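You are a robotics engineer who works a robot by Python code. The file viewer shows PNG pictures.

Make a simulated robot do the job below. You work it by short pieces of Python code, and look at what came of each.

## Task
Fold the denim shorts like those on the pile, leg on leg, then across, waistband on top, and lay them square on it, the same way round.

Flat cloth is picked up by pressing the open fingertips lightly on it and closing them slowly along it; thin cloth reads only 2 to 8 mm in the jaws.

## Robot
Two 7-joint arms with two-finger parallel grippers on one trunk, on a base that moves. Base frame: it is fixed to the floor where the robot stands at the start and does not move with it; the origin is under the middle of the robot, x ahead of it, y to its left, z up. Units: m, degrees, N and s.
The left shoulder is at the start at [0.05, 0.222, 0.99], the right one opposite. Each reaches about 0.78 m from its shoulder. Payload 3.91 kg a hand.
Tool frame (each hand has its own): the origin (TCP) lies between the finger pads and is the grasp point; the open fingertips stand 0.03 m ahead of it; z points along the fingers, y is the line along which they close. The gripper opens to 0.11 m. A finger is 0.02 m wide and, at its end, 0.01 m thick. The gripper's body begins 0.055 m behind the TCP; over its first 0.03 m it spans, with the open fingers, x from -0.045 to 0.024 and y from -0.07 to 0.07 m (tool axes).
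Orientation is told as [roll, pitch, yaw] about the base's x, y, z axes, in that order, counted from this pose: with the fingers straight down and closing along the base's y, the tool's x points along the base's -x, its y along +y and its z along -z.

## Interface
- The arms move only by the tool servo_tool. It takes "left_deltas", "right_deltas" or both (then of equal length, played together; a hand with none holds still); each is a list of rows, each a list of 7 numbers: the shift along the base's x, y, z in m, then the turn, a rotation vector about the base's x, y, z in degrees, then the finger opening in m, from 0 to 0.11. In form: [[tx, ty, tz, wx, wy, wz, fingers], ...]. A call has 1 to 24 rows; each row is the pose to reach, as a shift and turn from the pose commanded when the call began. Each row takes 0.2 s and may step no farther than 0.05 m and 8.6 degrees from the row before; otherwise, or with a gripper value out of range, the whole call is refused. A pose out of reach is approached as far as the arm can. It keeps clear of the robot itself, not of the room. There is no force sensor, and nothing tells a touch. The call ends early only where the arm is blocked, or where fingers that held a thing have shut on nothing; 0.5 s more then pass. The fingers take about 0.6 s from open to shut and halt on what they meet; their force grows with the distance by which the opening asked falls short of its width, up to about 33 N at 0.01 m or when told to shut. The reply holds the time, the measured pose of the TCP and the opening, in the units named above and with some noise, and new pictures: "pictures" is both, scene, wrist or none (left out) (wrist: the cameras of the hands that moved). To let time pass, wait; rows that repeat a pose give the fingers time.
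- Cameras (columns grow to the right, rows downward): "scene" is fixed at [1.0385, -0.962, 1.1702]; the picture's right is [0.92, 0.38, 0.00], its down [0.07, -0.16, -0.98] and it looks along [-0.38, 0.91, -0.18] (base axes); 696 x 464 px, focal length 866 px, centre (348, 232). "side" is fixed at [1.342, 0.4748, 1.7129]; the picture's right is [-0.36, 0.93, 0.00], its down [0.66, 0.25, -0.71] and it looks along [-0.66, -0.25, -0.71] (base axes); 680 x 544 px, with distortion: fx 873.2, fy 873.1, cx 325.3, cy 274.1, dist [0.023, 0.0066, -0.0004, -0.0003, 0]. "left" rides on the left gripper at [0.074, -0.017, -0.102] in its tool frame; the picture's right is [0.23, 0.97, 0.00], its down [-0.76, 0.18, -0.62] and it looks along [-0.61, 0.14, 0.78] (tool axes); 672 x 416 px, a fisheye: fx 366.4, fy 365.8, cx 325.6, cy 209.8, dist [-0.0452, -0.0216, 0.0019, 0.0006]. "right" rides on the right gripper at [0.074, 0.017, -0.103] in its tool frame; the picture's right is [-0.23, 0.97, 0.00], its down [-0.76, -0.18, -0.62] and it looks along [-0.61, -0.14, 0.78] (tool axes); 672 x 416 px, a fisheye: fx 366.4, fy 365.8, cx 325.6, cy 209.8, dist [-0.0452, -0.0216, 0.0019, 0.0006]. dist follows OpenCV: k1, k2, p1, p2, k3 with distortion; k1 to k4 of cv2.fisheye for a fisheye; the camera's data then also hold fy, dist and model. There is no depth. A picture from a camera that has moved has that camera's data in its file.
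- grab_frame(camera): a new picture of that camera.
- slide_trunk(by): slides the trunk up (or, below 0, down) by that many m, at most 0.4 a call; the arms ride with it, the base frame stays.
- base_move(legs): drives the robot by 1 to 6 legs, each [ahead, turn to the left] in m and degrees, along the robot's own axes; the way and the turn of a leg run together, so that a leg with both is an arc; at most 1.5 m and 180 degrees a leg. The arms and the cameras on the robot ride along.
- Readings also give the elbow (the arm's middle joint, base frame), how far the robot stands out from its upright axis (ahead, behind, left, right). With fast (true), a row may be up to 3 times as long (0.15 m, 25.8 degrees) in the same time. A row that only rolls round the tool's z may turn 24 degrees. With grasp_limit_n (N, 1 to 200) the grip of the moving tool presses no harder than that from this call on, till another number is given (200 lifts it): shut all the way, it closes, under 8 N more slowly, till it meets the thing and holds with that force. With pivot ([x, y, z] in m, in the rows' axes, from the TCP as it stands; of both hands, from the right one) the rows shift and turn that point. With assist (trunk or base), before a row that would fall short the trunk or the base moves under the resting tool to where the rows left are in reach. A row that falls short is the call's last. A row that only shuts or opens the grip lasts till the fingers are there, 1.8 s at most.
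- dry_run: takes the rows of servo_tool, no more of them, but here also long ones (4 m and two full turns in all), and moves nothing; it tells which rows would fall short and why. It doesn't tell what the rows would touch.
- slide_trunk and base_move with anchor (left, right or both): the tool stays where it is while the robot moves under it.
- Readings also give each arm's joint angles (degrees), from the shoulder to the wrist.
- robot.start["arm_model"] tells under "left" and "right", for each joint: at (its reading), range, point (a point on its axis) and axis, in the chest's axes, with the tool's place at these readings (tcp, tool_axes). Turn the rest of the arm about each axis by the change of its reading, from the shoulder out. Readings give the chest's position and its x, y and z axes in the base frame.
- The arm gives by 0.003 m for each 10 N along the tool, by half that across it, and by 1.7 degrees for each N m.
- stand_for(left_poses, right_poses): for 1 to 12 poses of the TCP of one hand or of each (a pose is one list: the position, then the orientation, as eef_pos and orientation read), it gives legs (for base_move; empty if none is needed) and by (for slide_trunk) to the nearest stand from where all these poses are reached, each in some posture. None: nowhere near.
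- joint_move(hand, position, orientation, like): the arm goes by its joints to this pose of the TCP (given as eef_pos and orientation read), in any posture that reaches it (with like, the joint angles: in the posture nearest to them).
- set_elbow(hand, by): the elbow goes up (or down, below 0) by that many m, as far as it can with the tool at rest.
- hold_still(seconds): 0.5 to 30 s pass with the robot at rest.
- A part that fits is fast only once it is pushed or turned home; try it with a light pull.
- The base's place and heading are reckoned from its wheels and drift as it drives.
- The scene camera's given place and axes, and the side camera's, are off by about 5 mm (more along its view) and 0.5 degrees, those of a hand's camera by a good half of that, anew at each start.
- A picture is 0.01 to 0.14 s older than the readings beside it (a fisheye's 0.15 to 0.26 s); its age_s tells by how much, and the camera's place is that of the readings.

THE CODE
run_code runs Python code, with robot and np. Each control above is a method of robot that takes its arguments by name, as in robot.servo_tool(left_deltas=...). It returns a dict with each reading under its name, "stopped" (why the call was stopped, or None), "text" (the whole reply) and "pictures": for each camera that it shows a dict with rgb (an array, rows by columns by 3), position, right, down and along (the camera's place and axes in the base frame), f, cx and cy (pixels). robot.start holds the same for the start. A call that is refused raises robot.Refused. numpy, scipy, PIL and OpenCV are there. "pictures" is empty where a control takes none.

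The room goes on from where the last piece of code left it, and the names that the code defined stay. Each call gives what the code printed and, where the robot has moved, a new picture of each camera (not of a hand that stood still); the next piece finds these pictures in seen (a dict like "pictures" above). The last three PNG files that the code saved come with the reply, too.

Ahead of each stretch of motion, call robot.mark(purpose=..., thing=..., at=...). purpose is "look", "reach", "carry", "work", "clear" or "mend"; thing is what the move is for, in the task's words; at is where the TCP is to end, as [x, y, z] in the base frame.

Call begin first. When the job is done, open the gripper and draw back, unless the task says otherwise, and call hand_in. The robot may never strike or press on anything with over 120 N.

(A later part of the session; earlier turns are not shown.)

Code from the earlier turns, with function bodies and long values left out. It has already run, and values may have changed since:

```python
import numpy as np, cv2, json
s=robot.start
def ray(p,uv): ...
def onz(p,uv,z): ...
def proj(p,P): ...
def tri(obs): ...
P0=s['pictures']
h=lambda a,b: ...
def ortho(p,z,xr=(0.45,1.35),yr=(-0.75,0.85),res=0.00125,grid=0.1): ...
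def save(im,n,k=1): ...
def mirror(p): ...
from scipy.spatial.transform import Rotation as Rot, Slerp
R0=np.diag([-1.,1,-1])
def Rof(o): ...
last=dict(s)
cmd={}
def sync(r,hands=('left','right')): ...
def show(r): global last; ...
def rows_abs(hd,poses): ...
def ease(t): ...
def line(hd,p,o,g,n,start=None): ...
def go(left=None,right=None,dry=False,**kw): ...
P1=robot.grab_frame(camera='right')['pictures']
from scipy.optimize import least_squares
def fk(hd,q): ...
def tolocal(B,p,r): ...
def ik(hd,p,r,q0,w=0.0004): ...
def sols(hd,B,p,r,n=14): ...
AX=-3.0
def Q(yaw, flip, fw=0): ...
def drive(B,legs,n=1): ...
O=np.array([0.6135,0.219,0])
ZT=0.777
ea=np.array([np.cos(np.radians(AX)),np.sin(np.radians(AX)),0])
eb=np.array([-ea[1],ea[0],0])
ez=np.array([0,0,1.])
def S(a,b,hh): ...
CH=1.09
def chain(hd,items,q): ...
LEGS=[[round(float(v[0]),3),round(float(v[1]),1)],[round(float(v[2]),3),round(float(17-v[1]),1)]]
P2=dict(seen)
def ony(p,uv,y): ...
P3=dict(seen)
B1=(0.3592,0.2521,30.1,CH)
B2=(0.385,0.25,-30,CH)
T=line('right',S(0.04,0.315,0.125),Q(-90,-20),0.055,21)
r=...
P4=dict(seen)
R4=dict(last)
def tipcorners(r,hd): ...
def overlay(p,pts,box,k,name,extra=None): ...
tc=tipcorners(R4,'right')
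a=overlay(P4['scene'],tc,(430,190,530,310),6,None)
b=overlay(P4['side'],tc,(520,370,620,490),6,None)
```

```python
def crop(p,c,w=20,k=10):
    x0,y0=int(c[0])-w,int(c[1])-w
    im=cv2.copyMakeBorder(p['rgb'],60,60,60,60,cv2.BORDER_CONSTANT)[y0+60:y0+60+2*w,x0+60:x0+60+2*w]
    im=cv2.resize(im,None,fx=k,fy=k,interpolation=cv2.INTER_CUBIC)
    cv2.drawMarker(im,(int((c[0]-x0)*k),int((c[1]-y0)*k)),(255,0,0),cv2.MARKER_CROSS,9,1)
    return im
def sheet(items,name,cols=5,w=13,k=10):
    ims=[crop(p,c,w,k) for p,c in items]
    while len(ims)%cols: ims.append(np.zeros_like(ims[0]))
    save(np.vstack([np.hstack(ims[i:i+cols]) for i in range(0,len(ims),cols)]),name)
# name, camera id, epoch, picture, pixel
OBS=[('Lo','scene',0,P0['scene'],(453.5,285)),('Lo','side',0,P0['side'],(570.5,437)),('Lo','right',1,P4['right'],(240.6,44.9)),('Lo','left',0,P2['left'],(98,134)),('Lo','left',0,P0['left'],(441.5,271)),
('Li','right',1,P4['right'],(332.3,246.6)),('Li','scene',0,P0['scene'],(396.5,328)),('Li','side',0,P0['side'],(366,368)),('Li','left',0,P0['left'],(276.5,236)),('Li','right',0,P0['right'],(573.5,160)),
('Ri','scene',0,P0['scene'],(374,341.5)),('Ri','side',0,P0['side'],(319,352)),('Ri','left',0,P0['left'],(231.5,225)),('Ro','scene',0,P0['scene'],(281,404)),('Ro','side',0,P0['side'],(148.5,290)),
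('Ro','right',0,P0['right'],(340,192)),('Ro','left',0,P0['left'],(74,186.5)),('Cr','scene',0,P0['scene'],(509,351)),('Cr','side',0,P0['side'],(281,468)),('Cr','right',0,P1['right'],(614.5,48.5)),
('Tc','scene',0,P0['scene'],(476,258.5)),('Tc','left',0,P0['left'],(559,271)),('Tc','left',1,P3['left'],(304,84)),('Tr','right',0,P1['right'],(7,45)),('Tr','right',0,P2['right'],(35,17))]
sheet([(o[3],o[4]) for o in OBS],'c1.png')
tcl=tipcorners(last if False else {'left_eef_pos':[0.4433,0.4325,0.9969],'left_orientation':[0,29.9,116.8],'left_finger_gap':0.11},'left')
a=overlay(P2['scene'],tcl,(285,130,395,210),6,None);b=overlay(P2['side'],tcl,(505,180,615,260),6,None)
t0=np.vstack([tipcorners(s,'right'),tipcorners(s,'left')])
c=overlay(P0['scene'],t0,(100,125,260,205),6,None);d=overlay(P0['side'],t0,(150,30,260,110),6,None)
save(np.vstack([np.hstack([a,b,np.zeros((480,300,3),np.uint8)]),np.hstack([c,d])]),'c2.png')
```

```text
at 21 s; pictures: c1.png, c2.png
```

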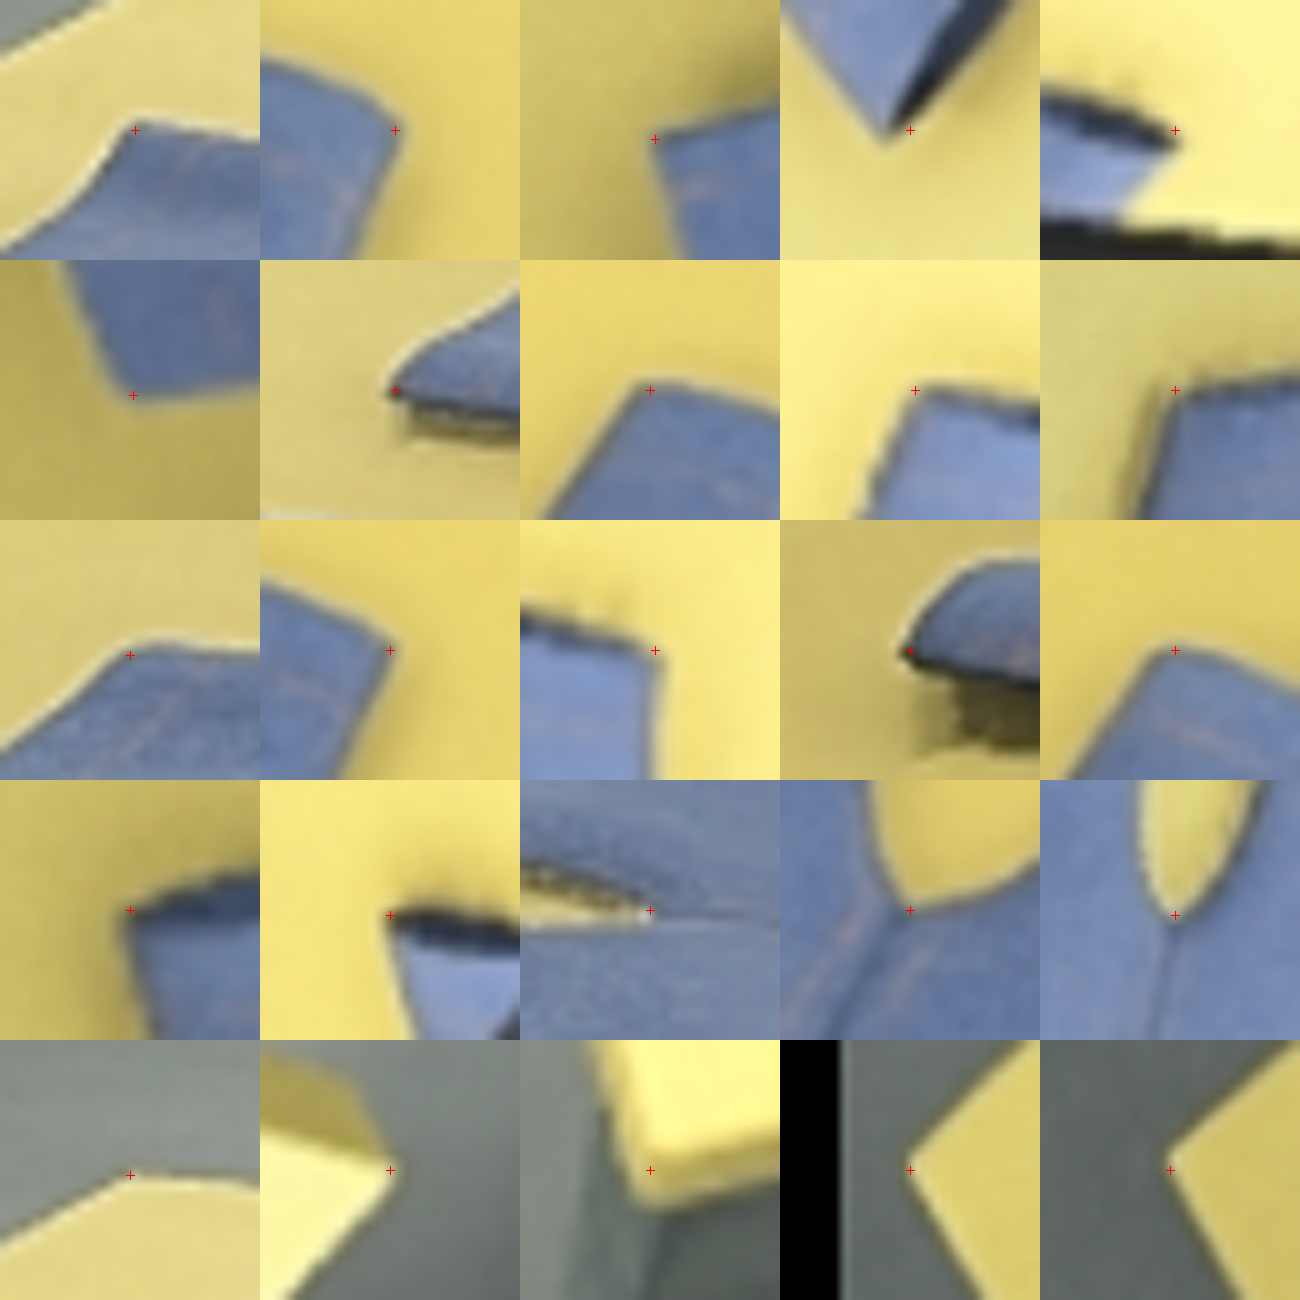

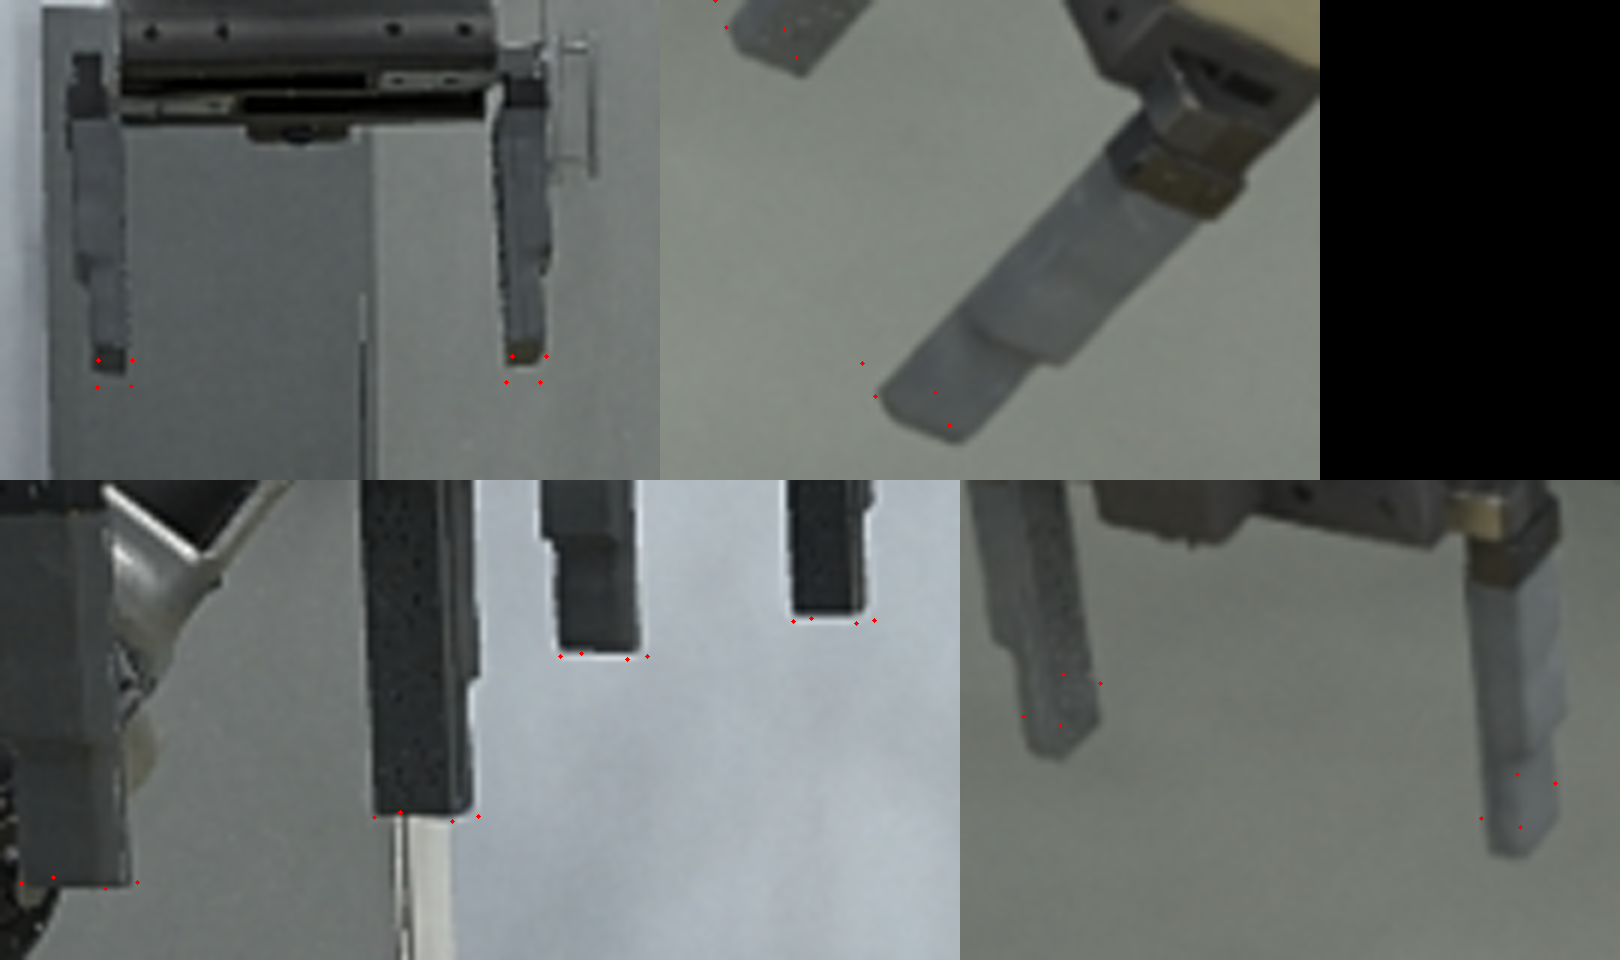

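```python
fix={0:(-0.8,-0.3),1:(0.8,-0.5),3:(-2.5,1.6),4:(0.8,1.4),5:(-0.7,1.0),6:(-0.8,0.3),7:(-1.3,-0.3),8:(-0.3,0.3),9:(0,0.6),10:(0,-0.3),11:(0.6,0),12:(0.8,0.9),13:(-1,0.3),14:(-2,0.5),15:(-0.8,1.2),16:(-0.2,0.5),17:(0,0.5),20:(0,-0.5),21:(0.6,0),22:(-0.7,-0.7),23:(-0.5,-0.5),24:(-0.5,-1)}
OB=[(o[0],o[1],o[2],o[3],np.array(o[4])+fix.get(i,(0,0))) for i,o in enumerate(OBS)]
KN=[]
def kn(cam,ep,p,corn,offs):
    for i,of in enumerate(offs):
        X=corn[4*i:4*i+4].mean(0);KN.append((cam,ep,p,X,proj(p,X)[0]+0.5+np.array(of)))
kn('scene',0,P0['scene'],t0,[(-0.3,0.2),(-0.5,-0.5),(-0.7,-0.8),(-0.7,-1.0)])
kn('scene',0,P0['scene'],tcl,[(-0.6,-2.6),(-0.6,-2.6)]);kn('scene',1,P0['scene'],tc,[(1.1,-3.5),(1.1,-3.5)])
kn('side',0,P0['side'],t0[:8],[(0.3,6),(0.6,5.5)]);kn('side',0,P0['side'],tcl,[(1.1,3),(1.1,3)]);kn('side',1,P0['side'],tc,[(0.4,4),(0.4,4)])
kn('right',1,P4['right'],tc,[(-1.8,0.3),(-1.8,0.3)])
cams=['scene','side','right','left'];names=['Lo','Li','Ri','Ro','Cr','Tc','Tr']
X0=np.array([[.63,.534,.785],[.616,.255,.78],[.61,.184,.78],[.595,-.095,.785],[.803,.211,.78],[.6,.81,.775],[.42,-.787,.775]])
def corr(p,c):
    A=np.array([p['right'],p['down'],p['along']]).T
    A2=A@Rot.from_rotvec(c[:3]).as_matrix();q=dict(p)
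    q['right'],q['down'],q['along']=A2.T;q['position']=p['position']+A@c[3:6];return q
def drift(X,d,inv=False):
    c=np.array([0.36,0.25,0]);Z=Rot.from_euler('z',d[2])
    return Z.inv().apply(X-c-[d[0],d[1],0])+c if inv else Z.apply(X-c)+c+[d[0],d[1],0]
def res(v):
    C=v[:24].reshape(4,6);d=v[24:27];X=v[27:].reshape(-1,3);o=[]
    for n,cam,ep,p,uv in OB:
        P=X[names.index(n)]
        if ep: P=drift(P,d,True)
        o+=list((proj(corr(p,C[cams.index(cam)]),P)[0]-uv)/0.8)
    for cam,ep,p,P,uv in KN:
        if ep and cam in('scene','side'): P=drift(P,d)
        o+=list((proj(corr(p,C[cams.index(cam)]),P)[0]-uv)/0.7)
    for i,k in enumerate([1,1,.6,.6]): o+=list(C[i,:3]/(0.006*k))+list(C[i,3:]/(np.array([.004,.004,.008])*k))
    o+=list(d/[0.01,0.01,0.015]);o.append((X[5,2]-X[6,2])/0.0002)
    return np.array(o)
o=least_squares(res,np.r_[np.zeros(27),X0.ravel()],x_scale=0.01);v=o.x
cov=np.linalg.inv(o.jac.T@o.jac);sg=np.sqrt(np.diag(cov))
CC={c:v[6*i:6*i+6] for i,c in enumerate(cams)};print(CC);print('drift',v[24:27],sg[24:27])
for n,X,e in zip(names,v[27:].reshape(-1,3),sg[27:].reshape(-1,3)): print(n,X,e)
print(o.fun[:len(OB)*2].round(1), np.sqrt((o.fun**2).mean()))
def cam(name,p=None): return corr(p if p is not None else robot.grab_frame(camera=name)['pictures'][name],CC[name])
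```

```text
{'scene': array([-0.0044, -0.0013,  0.0091,  0.0017, -0.0027, -0.0037]), 'side': array([ 0.0061, -0.0022,  0.0072, -0.0004,  0.0002,  0.0004]), 'right': array([-0.0016, -0.0012,  0.0048,  0.0007, -0.0007,  0.0013]), 'left': array([ 0.0017,  0.0002, -0.0009, -0.0009,  0.0013,  0.0011])}
drift [ 0.0055 -0.0059  0.0091] [0.0013 0.0013 0.0038]
Lo [0.632  0.5317 0.7865] [0.0008 0.0008 0.001 ]
Li [0.6149 0.2499 0.7841] [0.0009 0.0009 0.0009]
Ri [0.6092 0.1814 0.7829] [0.001 0.001 0.001]
Ro [ 0.594  -0.0995  0.7877] [0.0009 0.0009 0.001 ]
Cr [0.8015 0.2045 0.7822] [0.0011 0.0012 0.0012]
Tc [0.5996 0.8129 0.7779] [0.0014 0.0013 0.0017]
Tr [ 0.421  -0.7791  0.7779] [0.0023 0.0031 0.0017]
[ 2.4  1.4  0.3 -0.2  0.1  0.9 -0.   1.1  0.  -0.5  0.4 -1.3 -1.3 -0.2
  0.3 -1.   0.6  0.3 -0.8  1.4  1.9 -0.  -0.  -1.2 -0.1 -1.3 -0.1 -0.4
 -0.6  0.5  0.4 -0.4 -0.3 -0.2 -0.3  0.3  0.3 -0.1 -0.2  0.8 -0.9  0.5
  0.   0.6 -0.2 -0.1  0.1  0.1 -0.1 -0.1] 0.6493537038066798
at 21 s; pictures: none, as the robot has not moved
```

```python
def setframe(o,ax):
    global O,AX,ea,eb
    O=np.array([o[0],o[1],0]);AX=ax
    ea=np.array([np.cos(np.radians(AX)),np.sin(np.radians(AX)),0]);eb=np.array([-ea[1],ea[0],0])
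def inS(P):
    P=np.array(P,float)-O;return np.stack([P@ea,P@eb,P[...,2]-ZT],-1)
DR=v[24:27].copy()
setframe(drift(np.array([0.6125,0.216,0]),DR,True),-3.4-np.degrees(DR[2]));print(O,AX)
pc=cam('right',P4['right']);print(inS(onz(pc,(240.6,44.9),0.7865)))
robot.mark(purpose='reach',thing='hem corner of the denim shorts',at=[float(x) for x in S(0.044,0.302,0.034)])
T=line('right',S(0.044,0.302,0.045),Q(-90,-20),0.055,4)
T+=line('right',S(0.044,0.302,0.034),Q(-90,-20),0.055,3,start=T[-1])
r=go(right=T,pictures='none');print('cmd',cmd['right'][0],inS(r['right_eef_pos']))
```

```text
[0.6068 0.2197 0.    ] -3.9219872384106296
[[0.0008 0.3168 0.0095]]
stopped: None t 23.3
left [0.5267, 0.8481, 0.9975] [-0.2, 29.7, 146.7] gap 0.11 J [94.6, 80.3, -81.7, 83.5, -65.3, 87.1, -57.7] elb [0.206, 0.755, 1.098]
right [0.6712, 0.5182, 0.8143] [-0.2, -20.3, -94.0] gap 0.055 J [92.6, -17.2, -117.5, 56.6, -66.5, 87.9, 12.5] elb [0.703, 0.315, 1.0929]
base [0.3594, 0.2524, 30.2] chest [0.3588, 0.2517, 1.0898] [-0.332, 0.15]
cmd [0.6713 0.518  0.811 ] [0.0439 0.3022 0.0373]
at 23 s; pictures: scene, right, side
```

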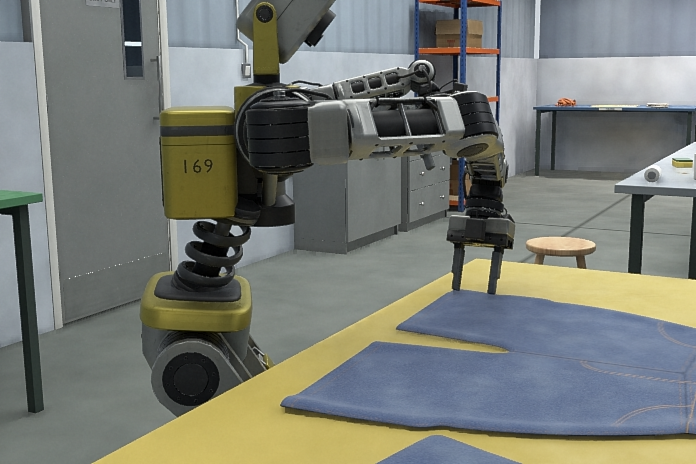

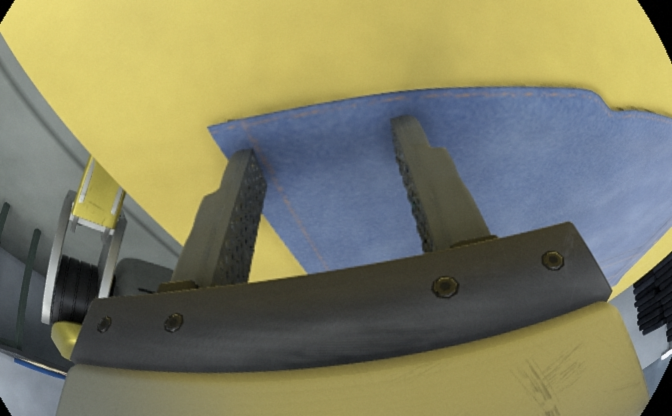

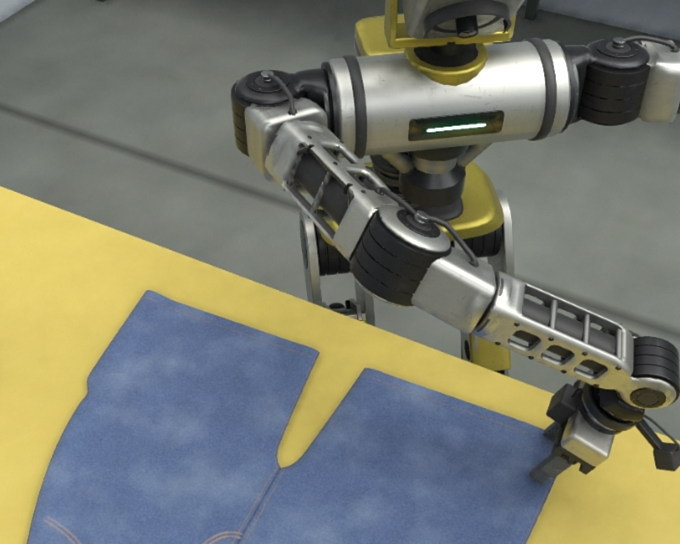

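```python
def pinch(p,r,g0,dirv,n=8,gend=0.013):
    T=[]
    for g in np.linspace(g0,gend,n+1)[1:]: T.append((p+dirv*(g0-g)/2,r,g))
    pe=p+dirv*(g0-0.008)/2
    return T+[(pe,r,0.0),(pe,r,0.0)]
robot.mark(purpose='work',thing='hem corner of the denim shorts',at=[float(x) for x in S(0.0675,0.302,0.035)])
r=go(right=pinch(S(0.044,0.302,0.0348),Q(-90,-20),0.055,ea),pictures='none');print(inS(r['right_eef_pos']))
```

```text
stopped: None t 25.5
left [0.5266, 0.8482, 0.9975] [-0.2, 29.7, 146.8] gap 0.11 J [94.6, 80.3, -81.7, 83.5, -65.3, 87.2, -57.7] elb [0.206, 0.755, 1.098]
right [0.6936, 0.5165, 0.8153] [-0.4, -20.0, -93.9] gap 0.0072 J [92.4, -15.7, -117.7, 54.4, -66.9, 88.4, 9.1] elb [0.709, 0.31, 1.092]
base [0.3594, 0.2524, 30.2] chest [0.3588, 0.2518, 1.0897] [-0.332, 0.15]
[0.0663 0.3021 0.0383]
at 26 s; pictures: scene, right, side
```

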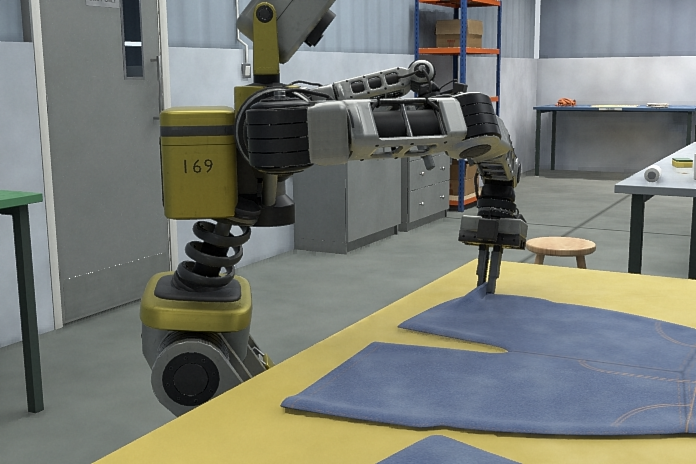

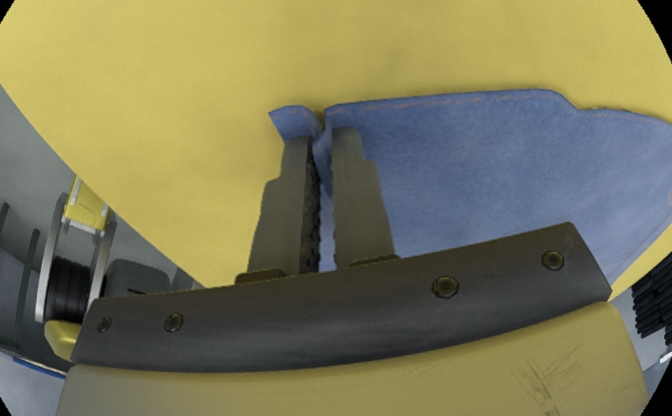

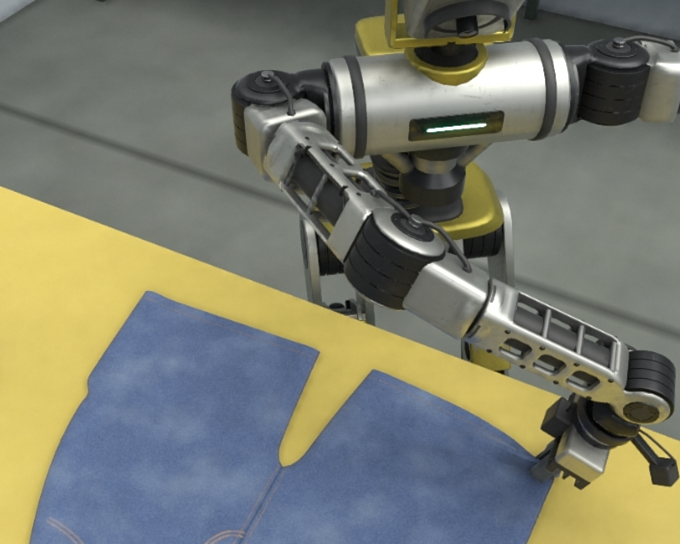

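```python
save(seen['right']['rgb'][70:220,240:420],'c1.png',6)
save(seen['scene']['rgb'][250:360,390:560],'c2.png',6)
```

```text
at 26 s; pictures: c1.png, c2.png
```

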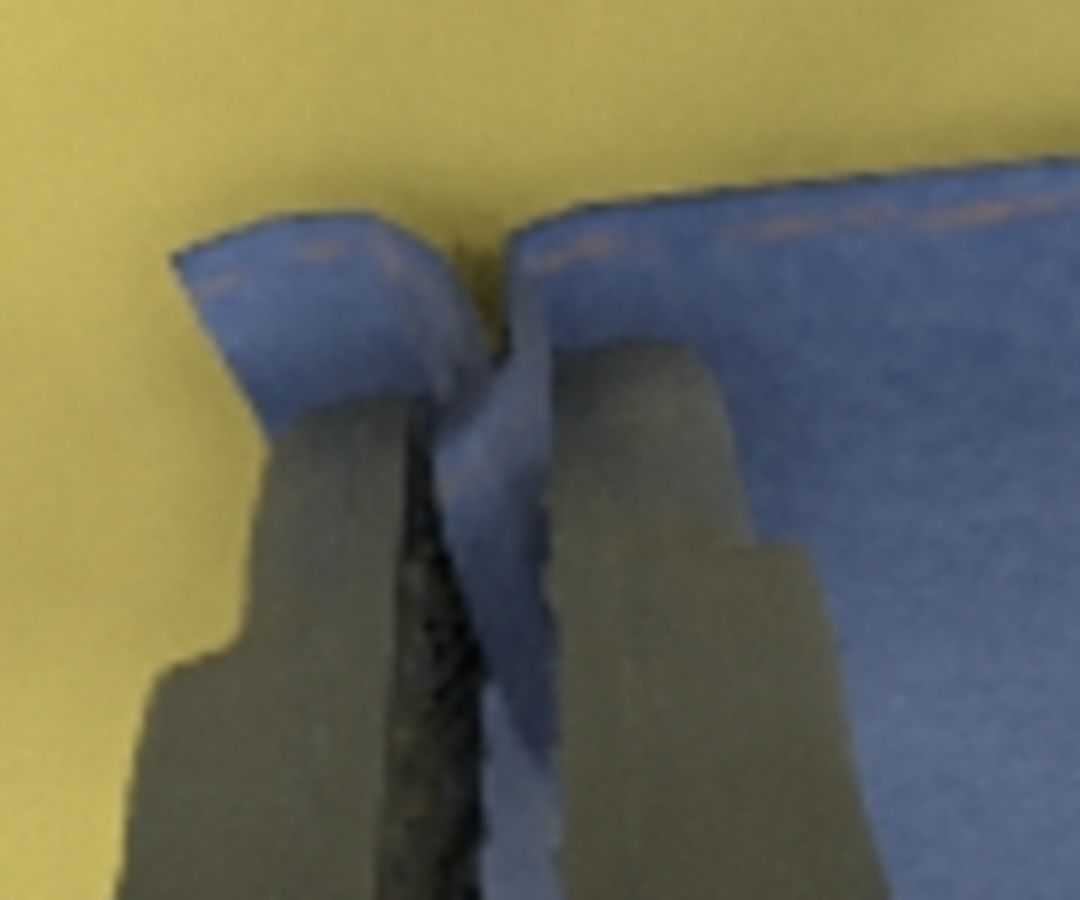

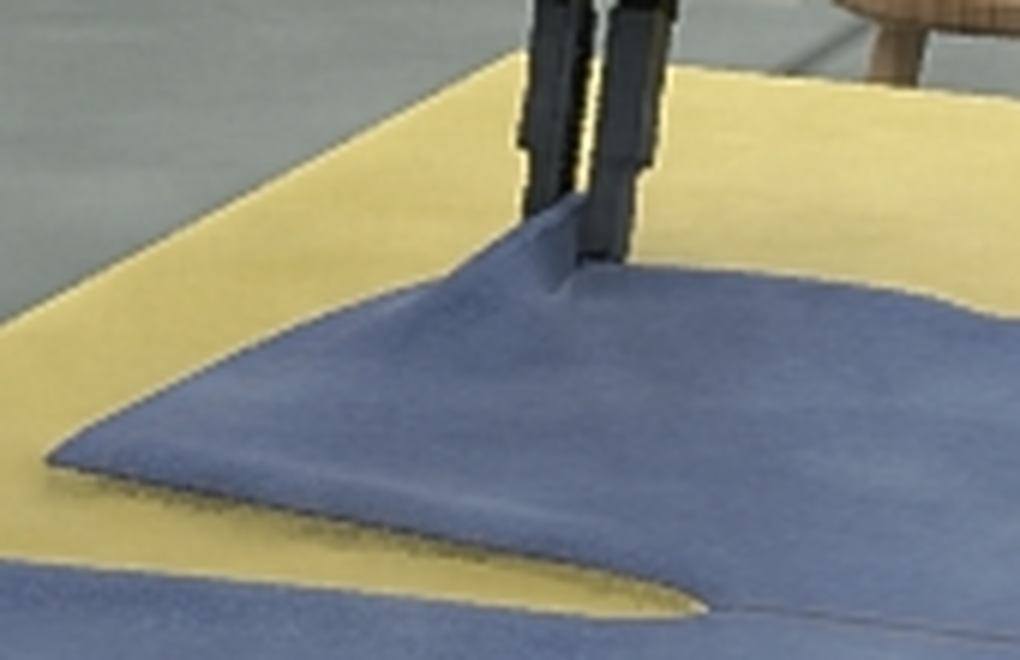

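```python
from scipy.interpolate import CubicSpline, PchipInterpolator
def spl(keys,n,ease_=True):
    K=np.array(keys,float);t=np.linspace(0,1,len(K));f=CubicSpline(t,K,bc_type='natural') if len(K)>2 else PchipInterpolator(t,K)
    u=np.arange(1,n+1)/n
    return f(ease(u) if ease_ else u)
K=spl([(0.0675,0.302,0.036,-20),(0.08,0.275,0.105,-5),(0.10,0.20,0.155,13),(0.12,0.11,0.168,30)],10)
T=[(S(*k[:3]),Q(-90,k[3]),0.0) for k in K]
r=go(right=T,dry=True)
robot.mark(purpose='work',thing='fold the shorts leg on leg',at=[float(x) for x in T[-1][0]])
r=go(right=T,pictures='none')
```

```text
every row is in reach
stopped: None t 28.0
left [0.5269, 0.8486, 0.9972] [-0.1, 29.7, 146.8] gap 0.11 J [94.5, 80.3, -81.7, 83.6, -65.3, 87.0, -57.8] elb [0.206, 0.755, 1.099]
right [0.7337, 0.3215, 0.9454] [0.0, 29.9, -93.9] gap 0.0066 J [116.3, 60.0, -114.2, 135.9, -92.0, 51.7, 20.6] elb [0.769, -0.055, 1.156]
base [0.3594, 0.2524, 30.2] chest [0.3592, 0.2523, 1.0908] [-0.332, 0.15]
at 28 s; pictures: scene, right, side
```

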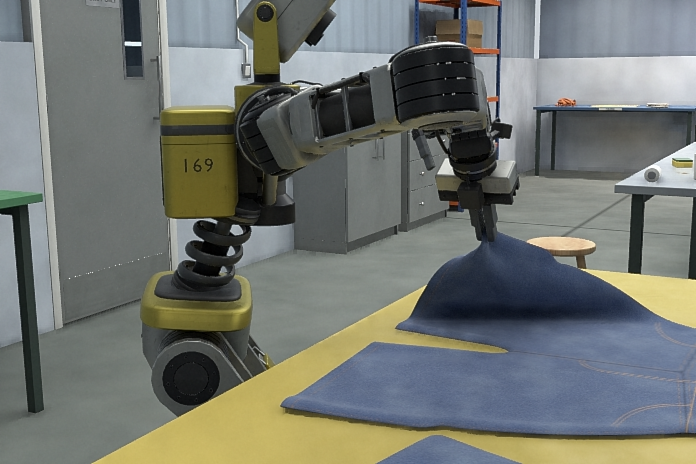

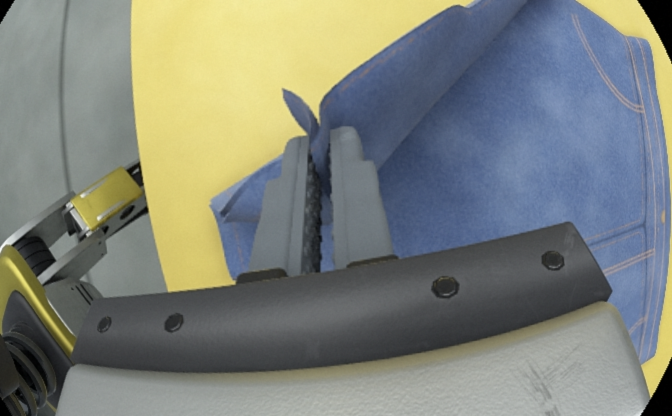

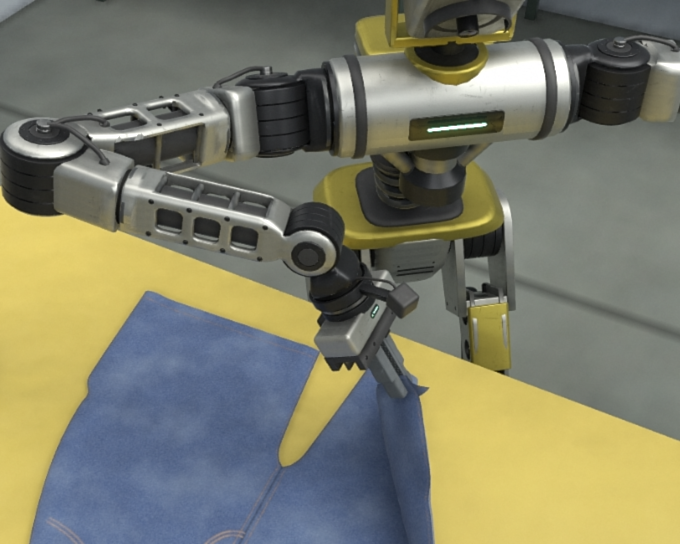

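```python
P5=dict(seen)
robot.mark(purpose='reach',thing='waist corner of the denim shorts',at=[0.985,0.405,0.997])
r=robot.base_move(legs=[[0.024,-60.0]],anchor='right');show(r);sync(r)
```

```text
stopped: None t 37.1
left [0.9858, 0.3843, 0.9971] [-0.1, 29.6, 84.9] gap 0.11 J [93.7, 80.2, -80.7, 83.7, -65.5, 87.2, -57.4] elb [0.753, 0.624, 1.098]
right [0.7349, 0.3092, 0.9447] [-0.1, 30.0, -96.0] gap 0.0066 J [99.4, -12.8, -94.5, 86.1, -69.7, 55.9, -21.6] elb [0.591, -0.039, 1.135]
base [0.3821, 0.2555, -32.2] chest [0.3812, 0.2524, 1.0903] [-0.332, 0.15]
at 37 s; pictures: scene, right, left, side
```

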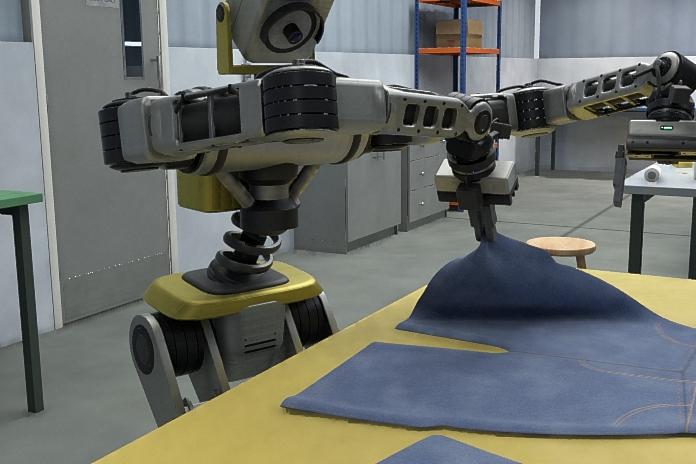

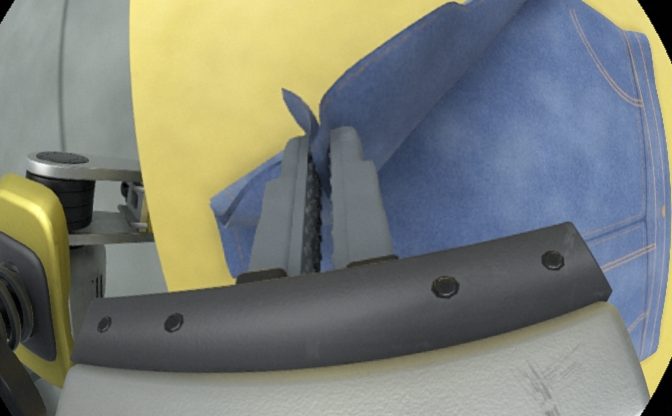

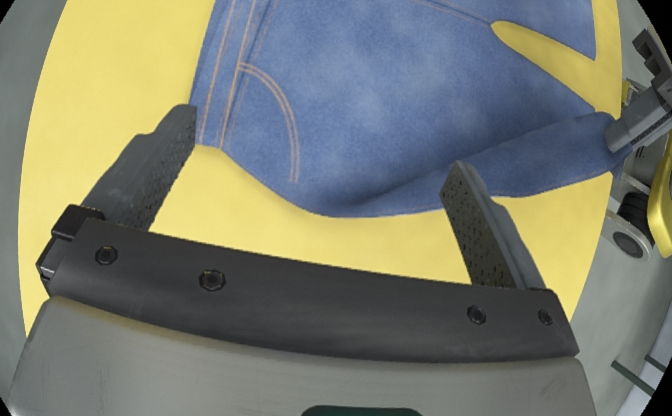

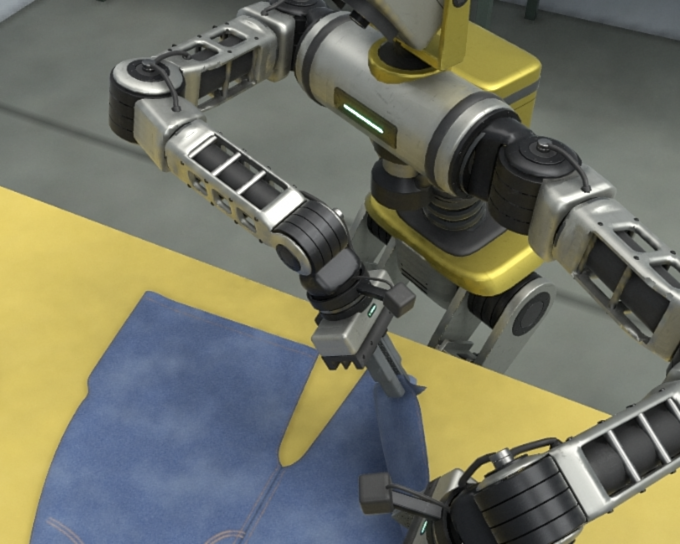

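```python
P6=dict(seen);R6=dict(last)
# transform old odom -> new odom from the anchored hand
pa=np.array([0.7337,0.3215,0]);pb=np.array([0.7349,0.3092,0]);dth=-2.1
Zd=Rot.from_euler('z',dth,degrees=True)
Oold,AXold=O.copy(),AX
setframe(Zd.apply(O-pa)+pb,AX+dth);print(O,AX)
pl_=cam('left',P6['left']);pr_=cam('right',P6['right'])
def orthoS(p,hh,ar,br,res=0.0007,grid=0.05,true=False):
    As=np.arange(ar[1],ar[0],-res);Bs=np.arange(br[1],br[0],-res)
    A,Bm=np.meshgrid(As,Bs,indexing='ij')
    if true:
        t=np.radians(-3.4);o=np.array([0.6125,0.216,0]);e1=np.array([np.cos(t),np.sin(t),0]);e2=np.array([-e1[1],e1[0],0])
    else: o,e1,e2=O,ea,eb
    X=o+A.reshape(-1,1)*e1+Bm.reshape(-1,1)*e2+(ZT+hh)*ez
    uv=(proj(p,X)-0.5).reshape(A.shape+(2,)).astype(np.float32)
    im=np.ascontiguousarray(cv2.remap(p['rgb'],uv[...,0],uv[...,1],cv2.INTER_CUBIC));ov=im.copy()
    for x in np.arange(np.ceil(ar[0]/grid)*grid,ar[1],grid):
        r=int(round((ar[1]-x)/res));cv2.line(ov,(0,r),(im.shape[1],r),(255,255,255),1)
        for I in(im,ov):cv2.putText(I,f'{x:.2f}',(2,r-2),0,0.45,(255,0,0),1)
    for y in np.arange(np.ceil(br[0]/grid)*grid,br[1],grid):
        c=int(round((br[1]-y)/res));cv2.line(ov,(c,0),(c,im.shape[0]),(255,255,255),1)
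        for I in(im,ov):cv2.putText(I,f'{y:.2f}',(c+2,12),0,0.45,(255,0,0),1)
    return cv2.addWeighted(im,0.7,ov,0.3,0)
save(orthoS(pl_,0.007,(-0.05,0.55),(-0.15,0.35)),'o1.png');save(orthoS(pr_,0.007,(-0.05,0.55),(-0.15,0.35)),'o2.png')
print('crotch',inS(onz(pl_,(491.5,22.5),0.7822)),'(was 0.189,0)','Ri',inS(onz(pl_,(596,60),0.783)),'(was 0,-0.034)')
print('waistband foot',inS(tri([(pl_,(221,149)),(pr_,(627,31))])[0]),'waist corner',inS(tri([(pl_,(197,143)),(pr_,(647,36))])[0]))
print(inS(last['right_eef_pos']),inS(last['left_eef_pos']))
```

```text
[0.6043 0.2121 0.    ] -6.021987238410629
crotch [[0.1912 0.0003 0.0052]] (was 0.189,0) Ri [[ 0.001  -0.0376  0.006 ]] (was 0,-0.034)
waistband foot [0.4354 0.2091 0.0175] waist corner [0.4556 0.2049 0.0337]
[0.1197 0.1103 0.1677] [0.3613 0.2113 0.2201]
at 37 s; pictures: o1.png, o2.png
```

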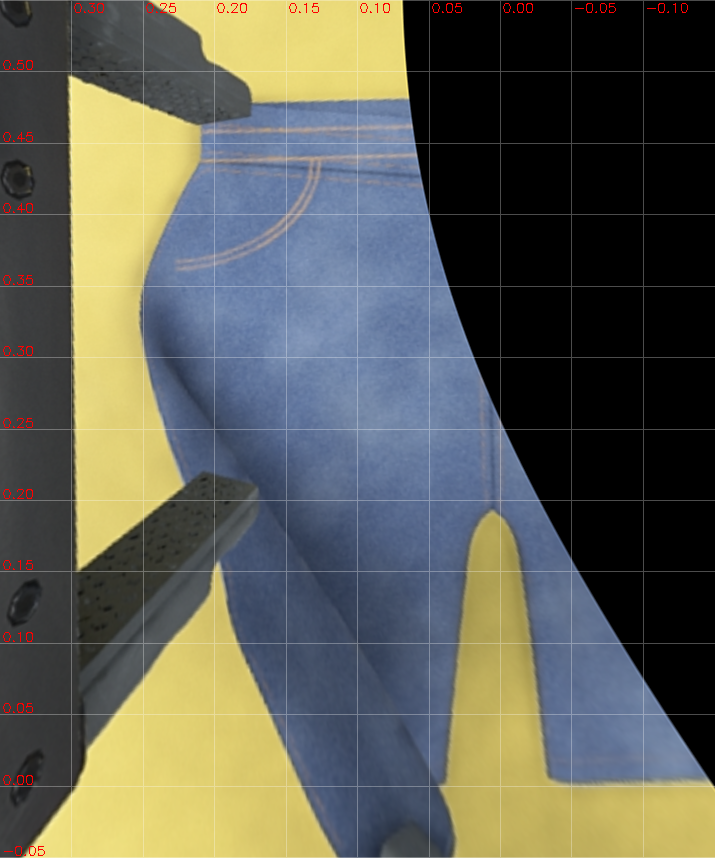

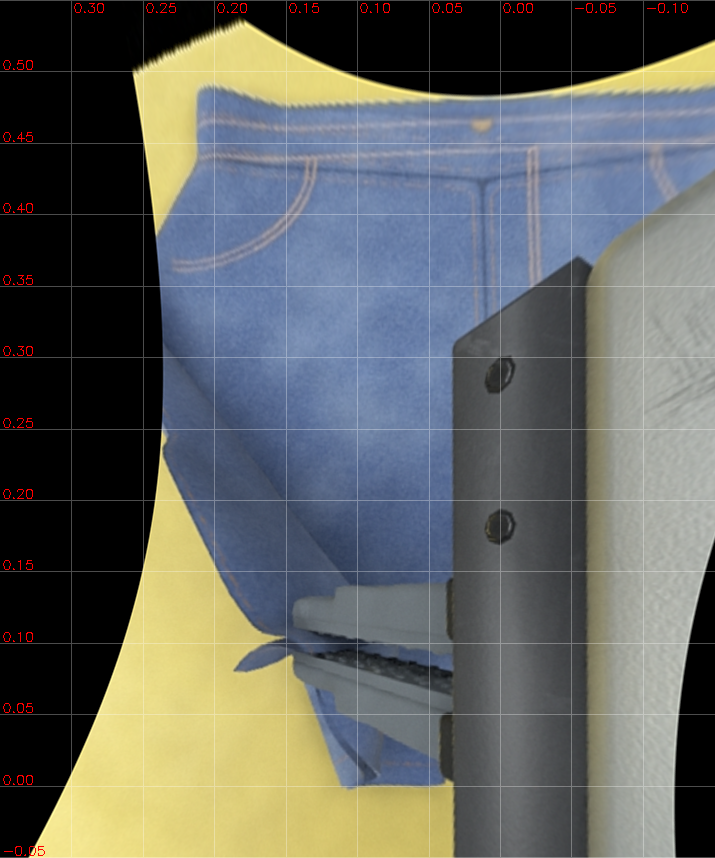

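```python
setframe(O+0.002*eb,AX+1.1);print(O,AX)
G=S(0.4335,0.192,0.0345)
T=line('left',G+[0,0,0.014],Q(90,-30),0.055,7)
T+=line('left',G,Q(90,-30),0.055,3,start=T[-1])
r=go(left=T,dry=True)
robot.mark(purpose='reach',thing='waist corner of the denim shorts',at=[float(x) for x in G])
r=go(left=T,pictures='none');print(inS(r['left_eef_pos']))
```

```text
[0.6045 0.2141 0.    ] -4.92198723841063
every row is in reach
stopped: None t 39.5
left [1.0527, 0.3676, 0.8142] [-0.5, 30.1, 84.8] gap 0.055 J [71.7, 64.2, -84.6, 57.1, -60.1, 68.2, -80.1] elb [0.797, 0.561, 1.046]
right [0.7344, 0.3091, 0.9449] [0.0, 30.0, -96.0] gap 0.0066 J [99.4, -12.8, -94.5, 86.1, -69.7, 55.9, -21.6] elb [0.591, -0.04, 1.135]
base [0.3821, 0.2555, -32.2] chest [0.3805, 0.2524, 1.0904] [-0.332, 0.15]
[0.4334 0.1914 0.0372]
at 40 s; pictures: scene, left, side
```

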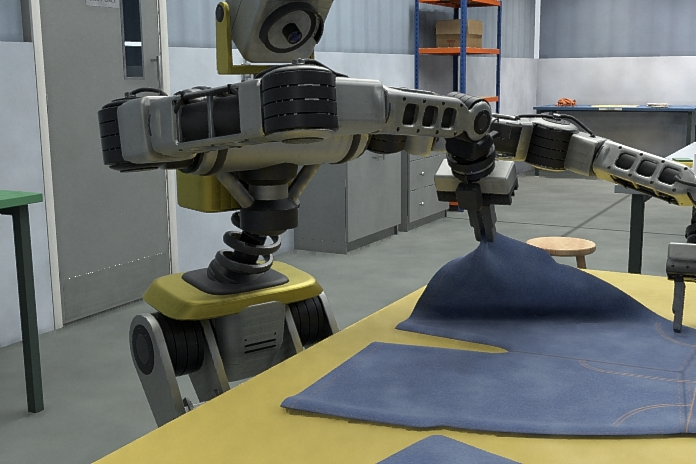

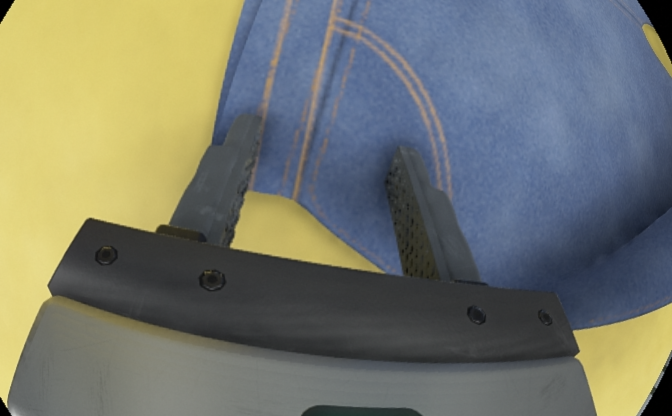

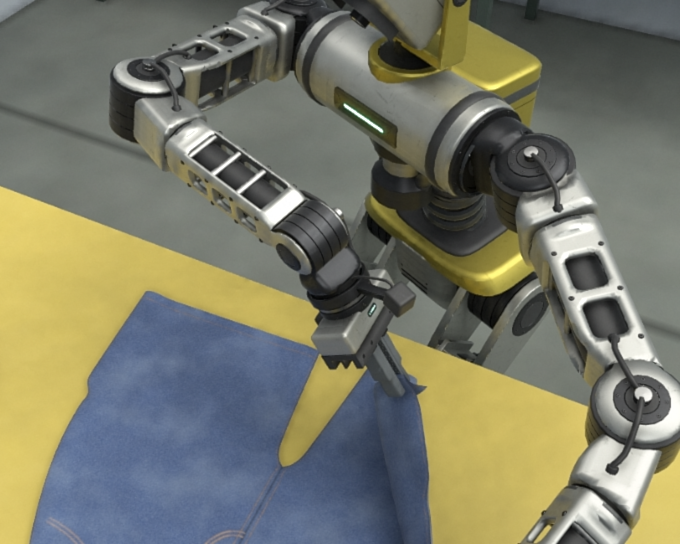

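```python
robot.mark(purpose='work',thing='waist corner of the denim shorts',at=[float(x) for x in S(0.41,0.192,0.035)])
r=go(left=pinch(G,Q(90,-30),0.055,-ea),pictures='none');print(inS(r['left_eef_pos']))
p=robot.grab_frame(camera='left')['pictures']['left'];save(p['rgb'][60:290,200:460],'c1.png',4)
```

```text
stopped: None t 41.7
left [1.0303, 0.369, 0.8145] [-0.4, 30.2, 85.0] gap 0.0064 J [70.7, 69.2, -84.8, 66.6, -60.9, 65.1, -76.2] elb [0.784, 0.583, 1.051]
right [0.7347, 0.309, 0.9448] [0.0, 30.0, -96.1] gap 0.0066 J [99.4, -12.7, -94.5, 86.1, -69.7, 55.9, -21.6] elb [0.591, -0.04, 1.135]
base [0.3821, 0.2555, -32.2] chest [0.3809, 0.2523, 1.0903] [-0.332, 0.15]
[0.4109 0.1909 0.0375]
at 42 s; pictures: scene, left, side, c1.png
```

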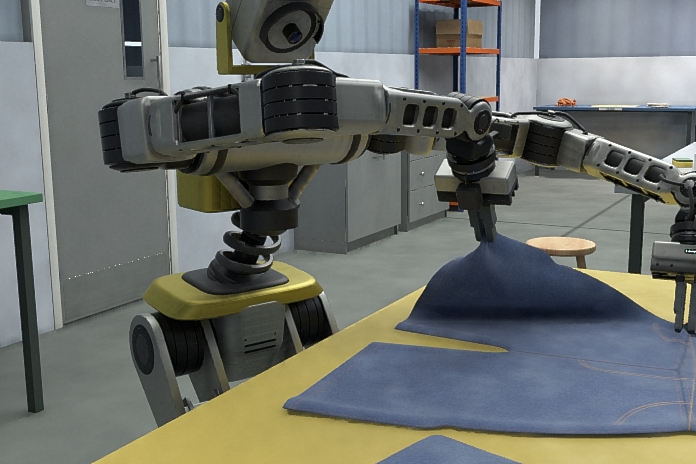

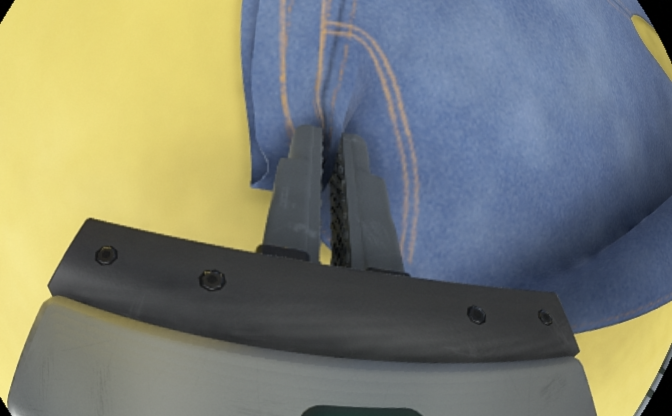

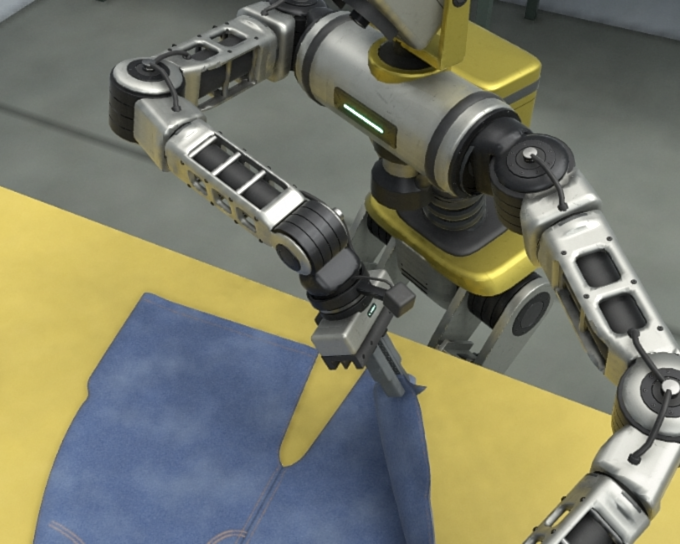

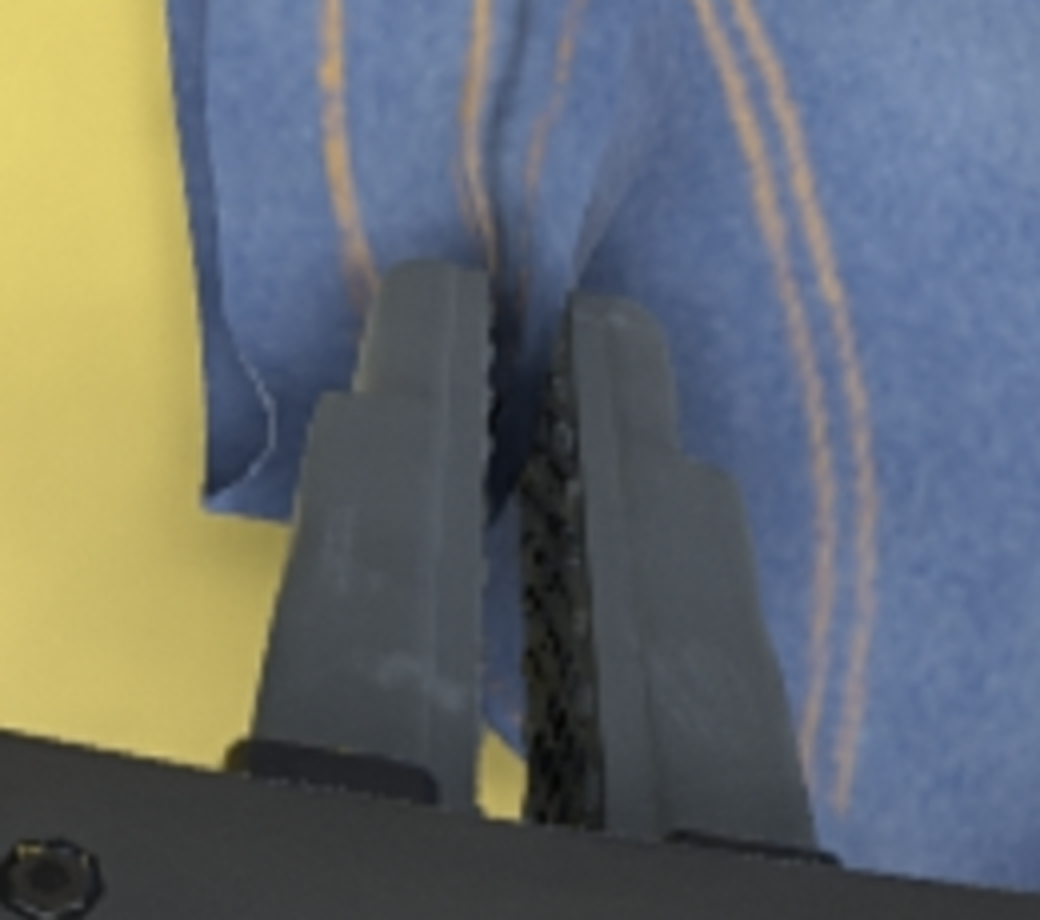

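```python
def fromtip(k,yaw,g=0.0):
    r=Q(yaw,k[3],k[4]);return (S(*k[:3])-r.apply([0,0,-0.03]),r,g)
def tipof(hd):
    p,r,_=cmd[hd];return inS(p+r.apply([0,0,-0.03]))
print(tipof('left'),tipof('right'))
KN_=[(*tipof('right'),30,0),(0.095,0.10,0.20,32,0),(0.076,0.015,0.25,35,0),(0.07,-0.125,0.23,40,0),(0.068,-0.235,0.135,46,0),(0.068,-0.275,0.04,50,0)]
KF_=[(*tipof('left'),-30,0),(0.408,0.145,0.085,-22,2),(0.408,0.04,0.155,-10,10),(0.408,-0.07,0.145,0,20),(0.408,-0.14,0.085,8,27),(0.408,-0.163,0.035,12,30)]
N=20
TR=[fromtip(k,-90) for k in spl(KN_,N)];TL=[fromtip(k,90) for k in spl(KF_,N)]
print([round(float(np.linalg.norm(a[:3]-b[:3])),3) for a,b in zip(spl(KN_,N),spl(KF_,N))])
r=go(left=TL,right=TR,dry=True)
Bc=(0.381,0.2524,-31.9,CH)
chain('left',[(str(i),Bc,TL[i][0],TL[i][1]) for i in range(1,N,3)],last['left_joint angles'])
chain('right',[(str(i),Bc,TR[i][0],TR[i][1]) for i in range(1,N,3)],last['right_joint angles'])
```

```text
[0.41   0.177  0.0085] [0.122  0.1209 0.1417]
[0.324, 0.327, 0.33, 0.333, 0.336, 0.339, 0.342, 0.345, 0.348, 0.35, 0.352, 0.353, 0.355, 0.356, 0.357, 0.357, 0.357, 0.357, 0.358, 0.358]
every row is in reach
1          [ 0.49   0.437 -0.255] [ 74.  70. -85.  70. -65.  68. -71.] err 0.0000 0.0 elb [ 0.17  0.49 -0.03] wr [ 0.45  0.52 -0.09]
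4          [ 0.502  0.41  -0.201] [ 83.  69. -85.  77. -75.  74. -58.] err 0.0000 0.0 elb [ 0.18  0.49 -0.01] wr [ 0.46  0.47 -0.03]
7          [ 0.541  0.324 -0.135] [ 94.  55. -87.  82. -88.  82. -37.] err 0.0000 0.0 elb [0.23 0.46 0.01] wr [0.5  0.35 0.05]
10         [ 0.589  0.22  -0.132] [  97.   34.  -92.   76. -101.   85.  -21.] err 0.0000 0.0 elb [0.3  0.37 0.03] wr [0.53 0.2  0.05]
13         [ 0.621  0.149 -0.185] [  93.   16.  -99.   61. -110.   83.  -13.] err 0.0000 0.0 elb [0.34 0.28 0.01] wr [ 0.56  0.09 -0.01]
16         [ 0.634  0.121 -0.228] [  88.    5. -102.   48. -114.   81.  -12.] err 0.0000 0.0 elb [ 0.35  0.23 -0.01] wr [ 0.57  0.05 -0.06]
19         [ 0.637  0.113 -0.253] [  85.    0. -104.   41. -115.   80.  -12.] err 0.0000 0.0 elb [ 0.35  0.2  -0.03] wr [ 0.57  0.04 -0.09]
1          [ 0.264  0.229 -0.128] [101. -11. -92.  88. -68.  57. -22.] err 0.0000 0.0 elb [ 0.33 -0.14  0.05] wr [0.31 0.14 0.04]
4          [ 0.257  0.204 -0.088] [104.  -6. -88.  94. -66.  59. -19.] err 0.0000 0.0 elb [ 0.34 -0.17  0.07] wr [0.3  0.11 0.07]
7          [ 0.273  0.133 -0.042] [105.   9. -82. 104. -61.  64. -23.] err 0.0000 0.0 elb [ 0.34 -0.25  0.08] wr [0.32 0.04 0.11]
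10         [ 0.327  0.012 -0.049] [ 97.  33. -79. 110. -55.  71. -39.] err 0.0000 0.0 elb [ 0.31 -0.37  0.04] wr [ 0.38 -0.09  0.1 ]
13         [ 0.377 -0.092 -0.129] [ 83.  49. -80. 105. -53.  75. -65.] err 0.0000 0.0 elb [ 0.26 -0.43 -0.02] wr [ 0.44 -0.21  0.01]
16         [ 0.399 -0.136 -0.206] [ 73.  52. -82.  96. -53.  75. -82.] err 0.0000 0.0 elb [ 0.24 -0.44 -0.05] wr [ 0.46 -0.26 -0.08]
19         [ 0.406 -0.149 -0.254] [ 68.  51. -83.  89. -53.  74. -91.] err 0.0000 0.0 elb [ 0.24 -0.44 -0.07] wr [ 0.47 -0.28 -0.13]
at 42 s; pictures: scene, side
```

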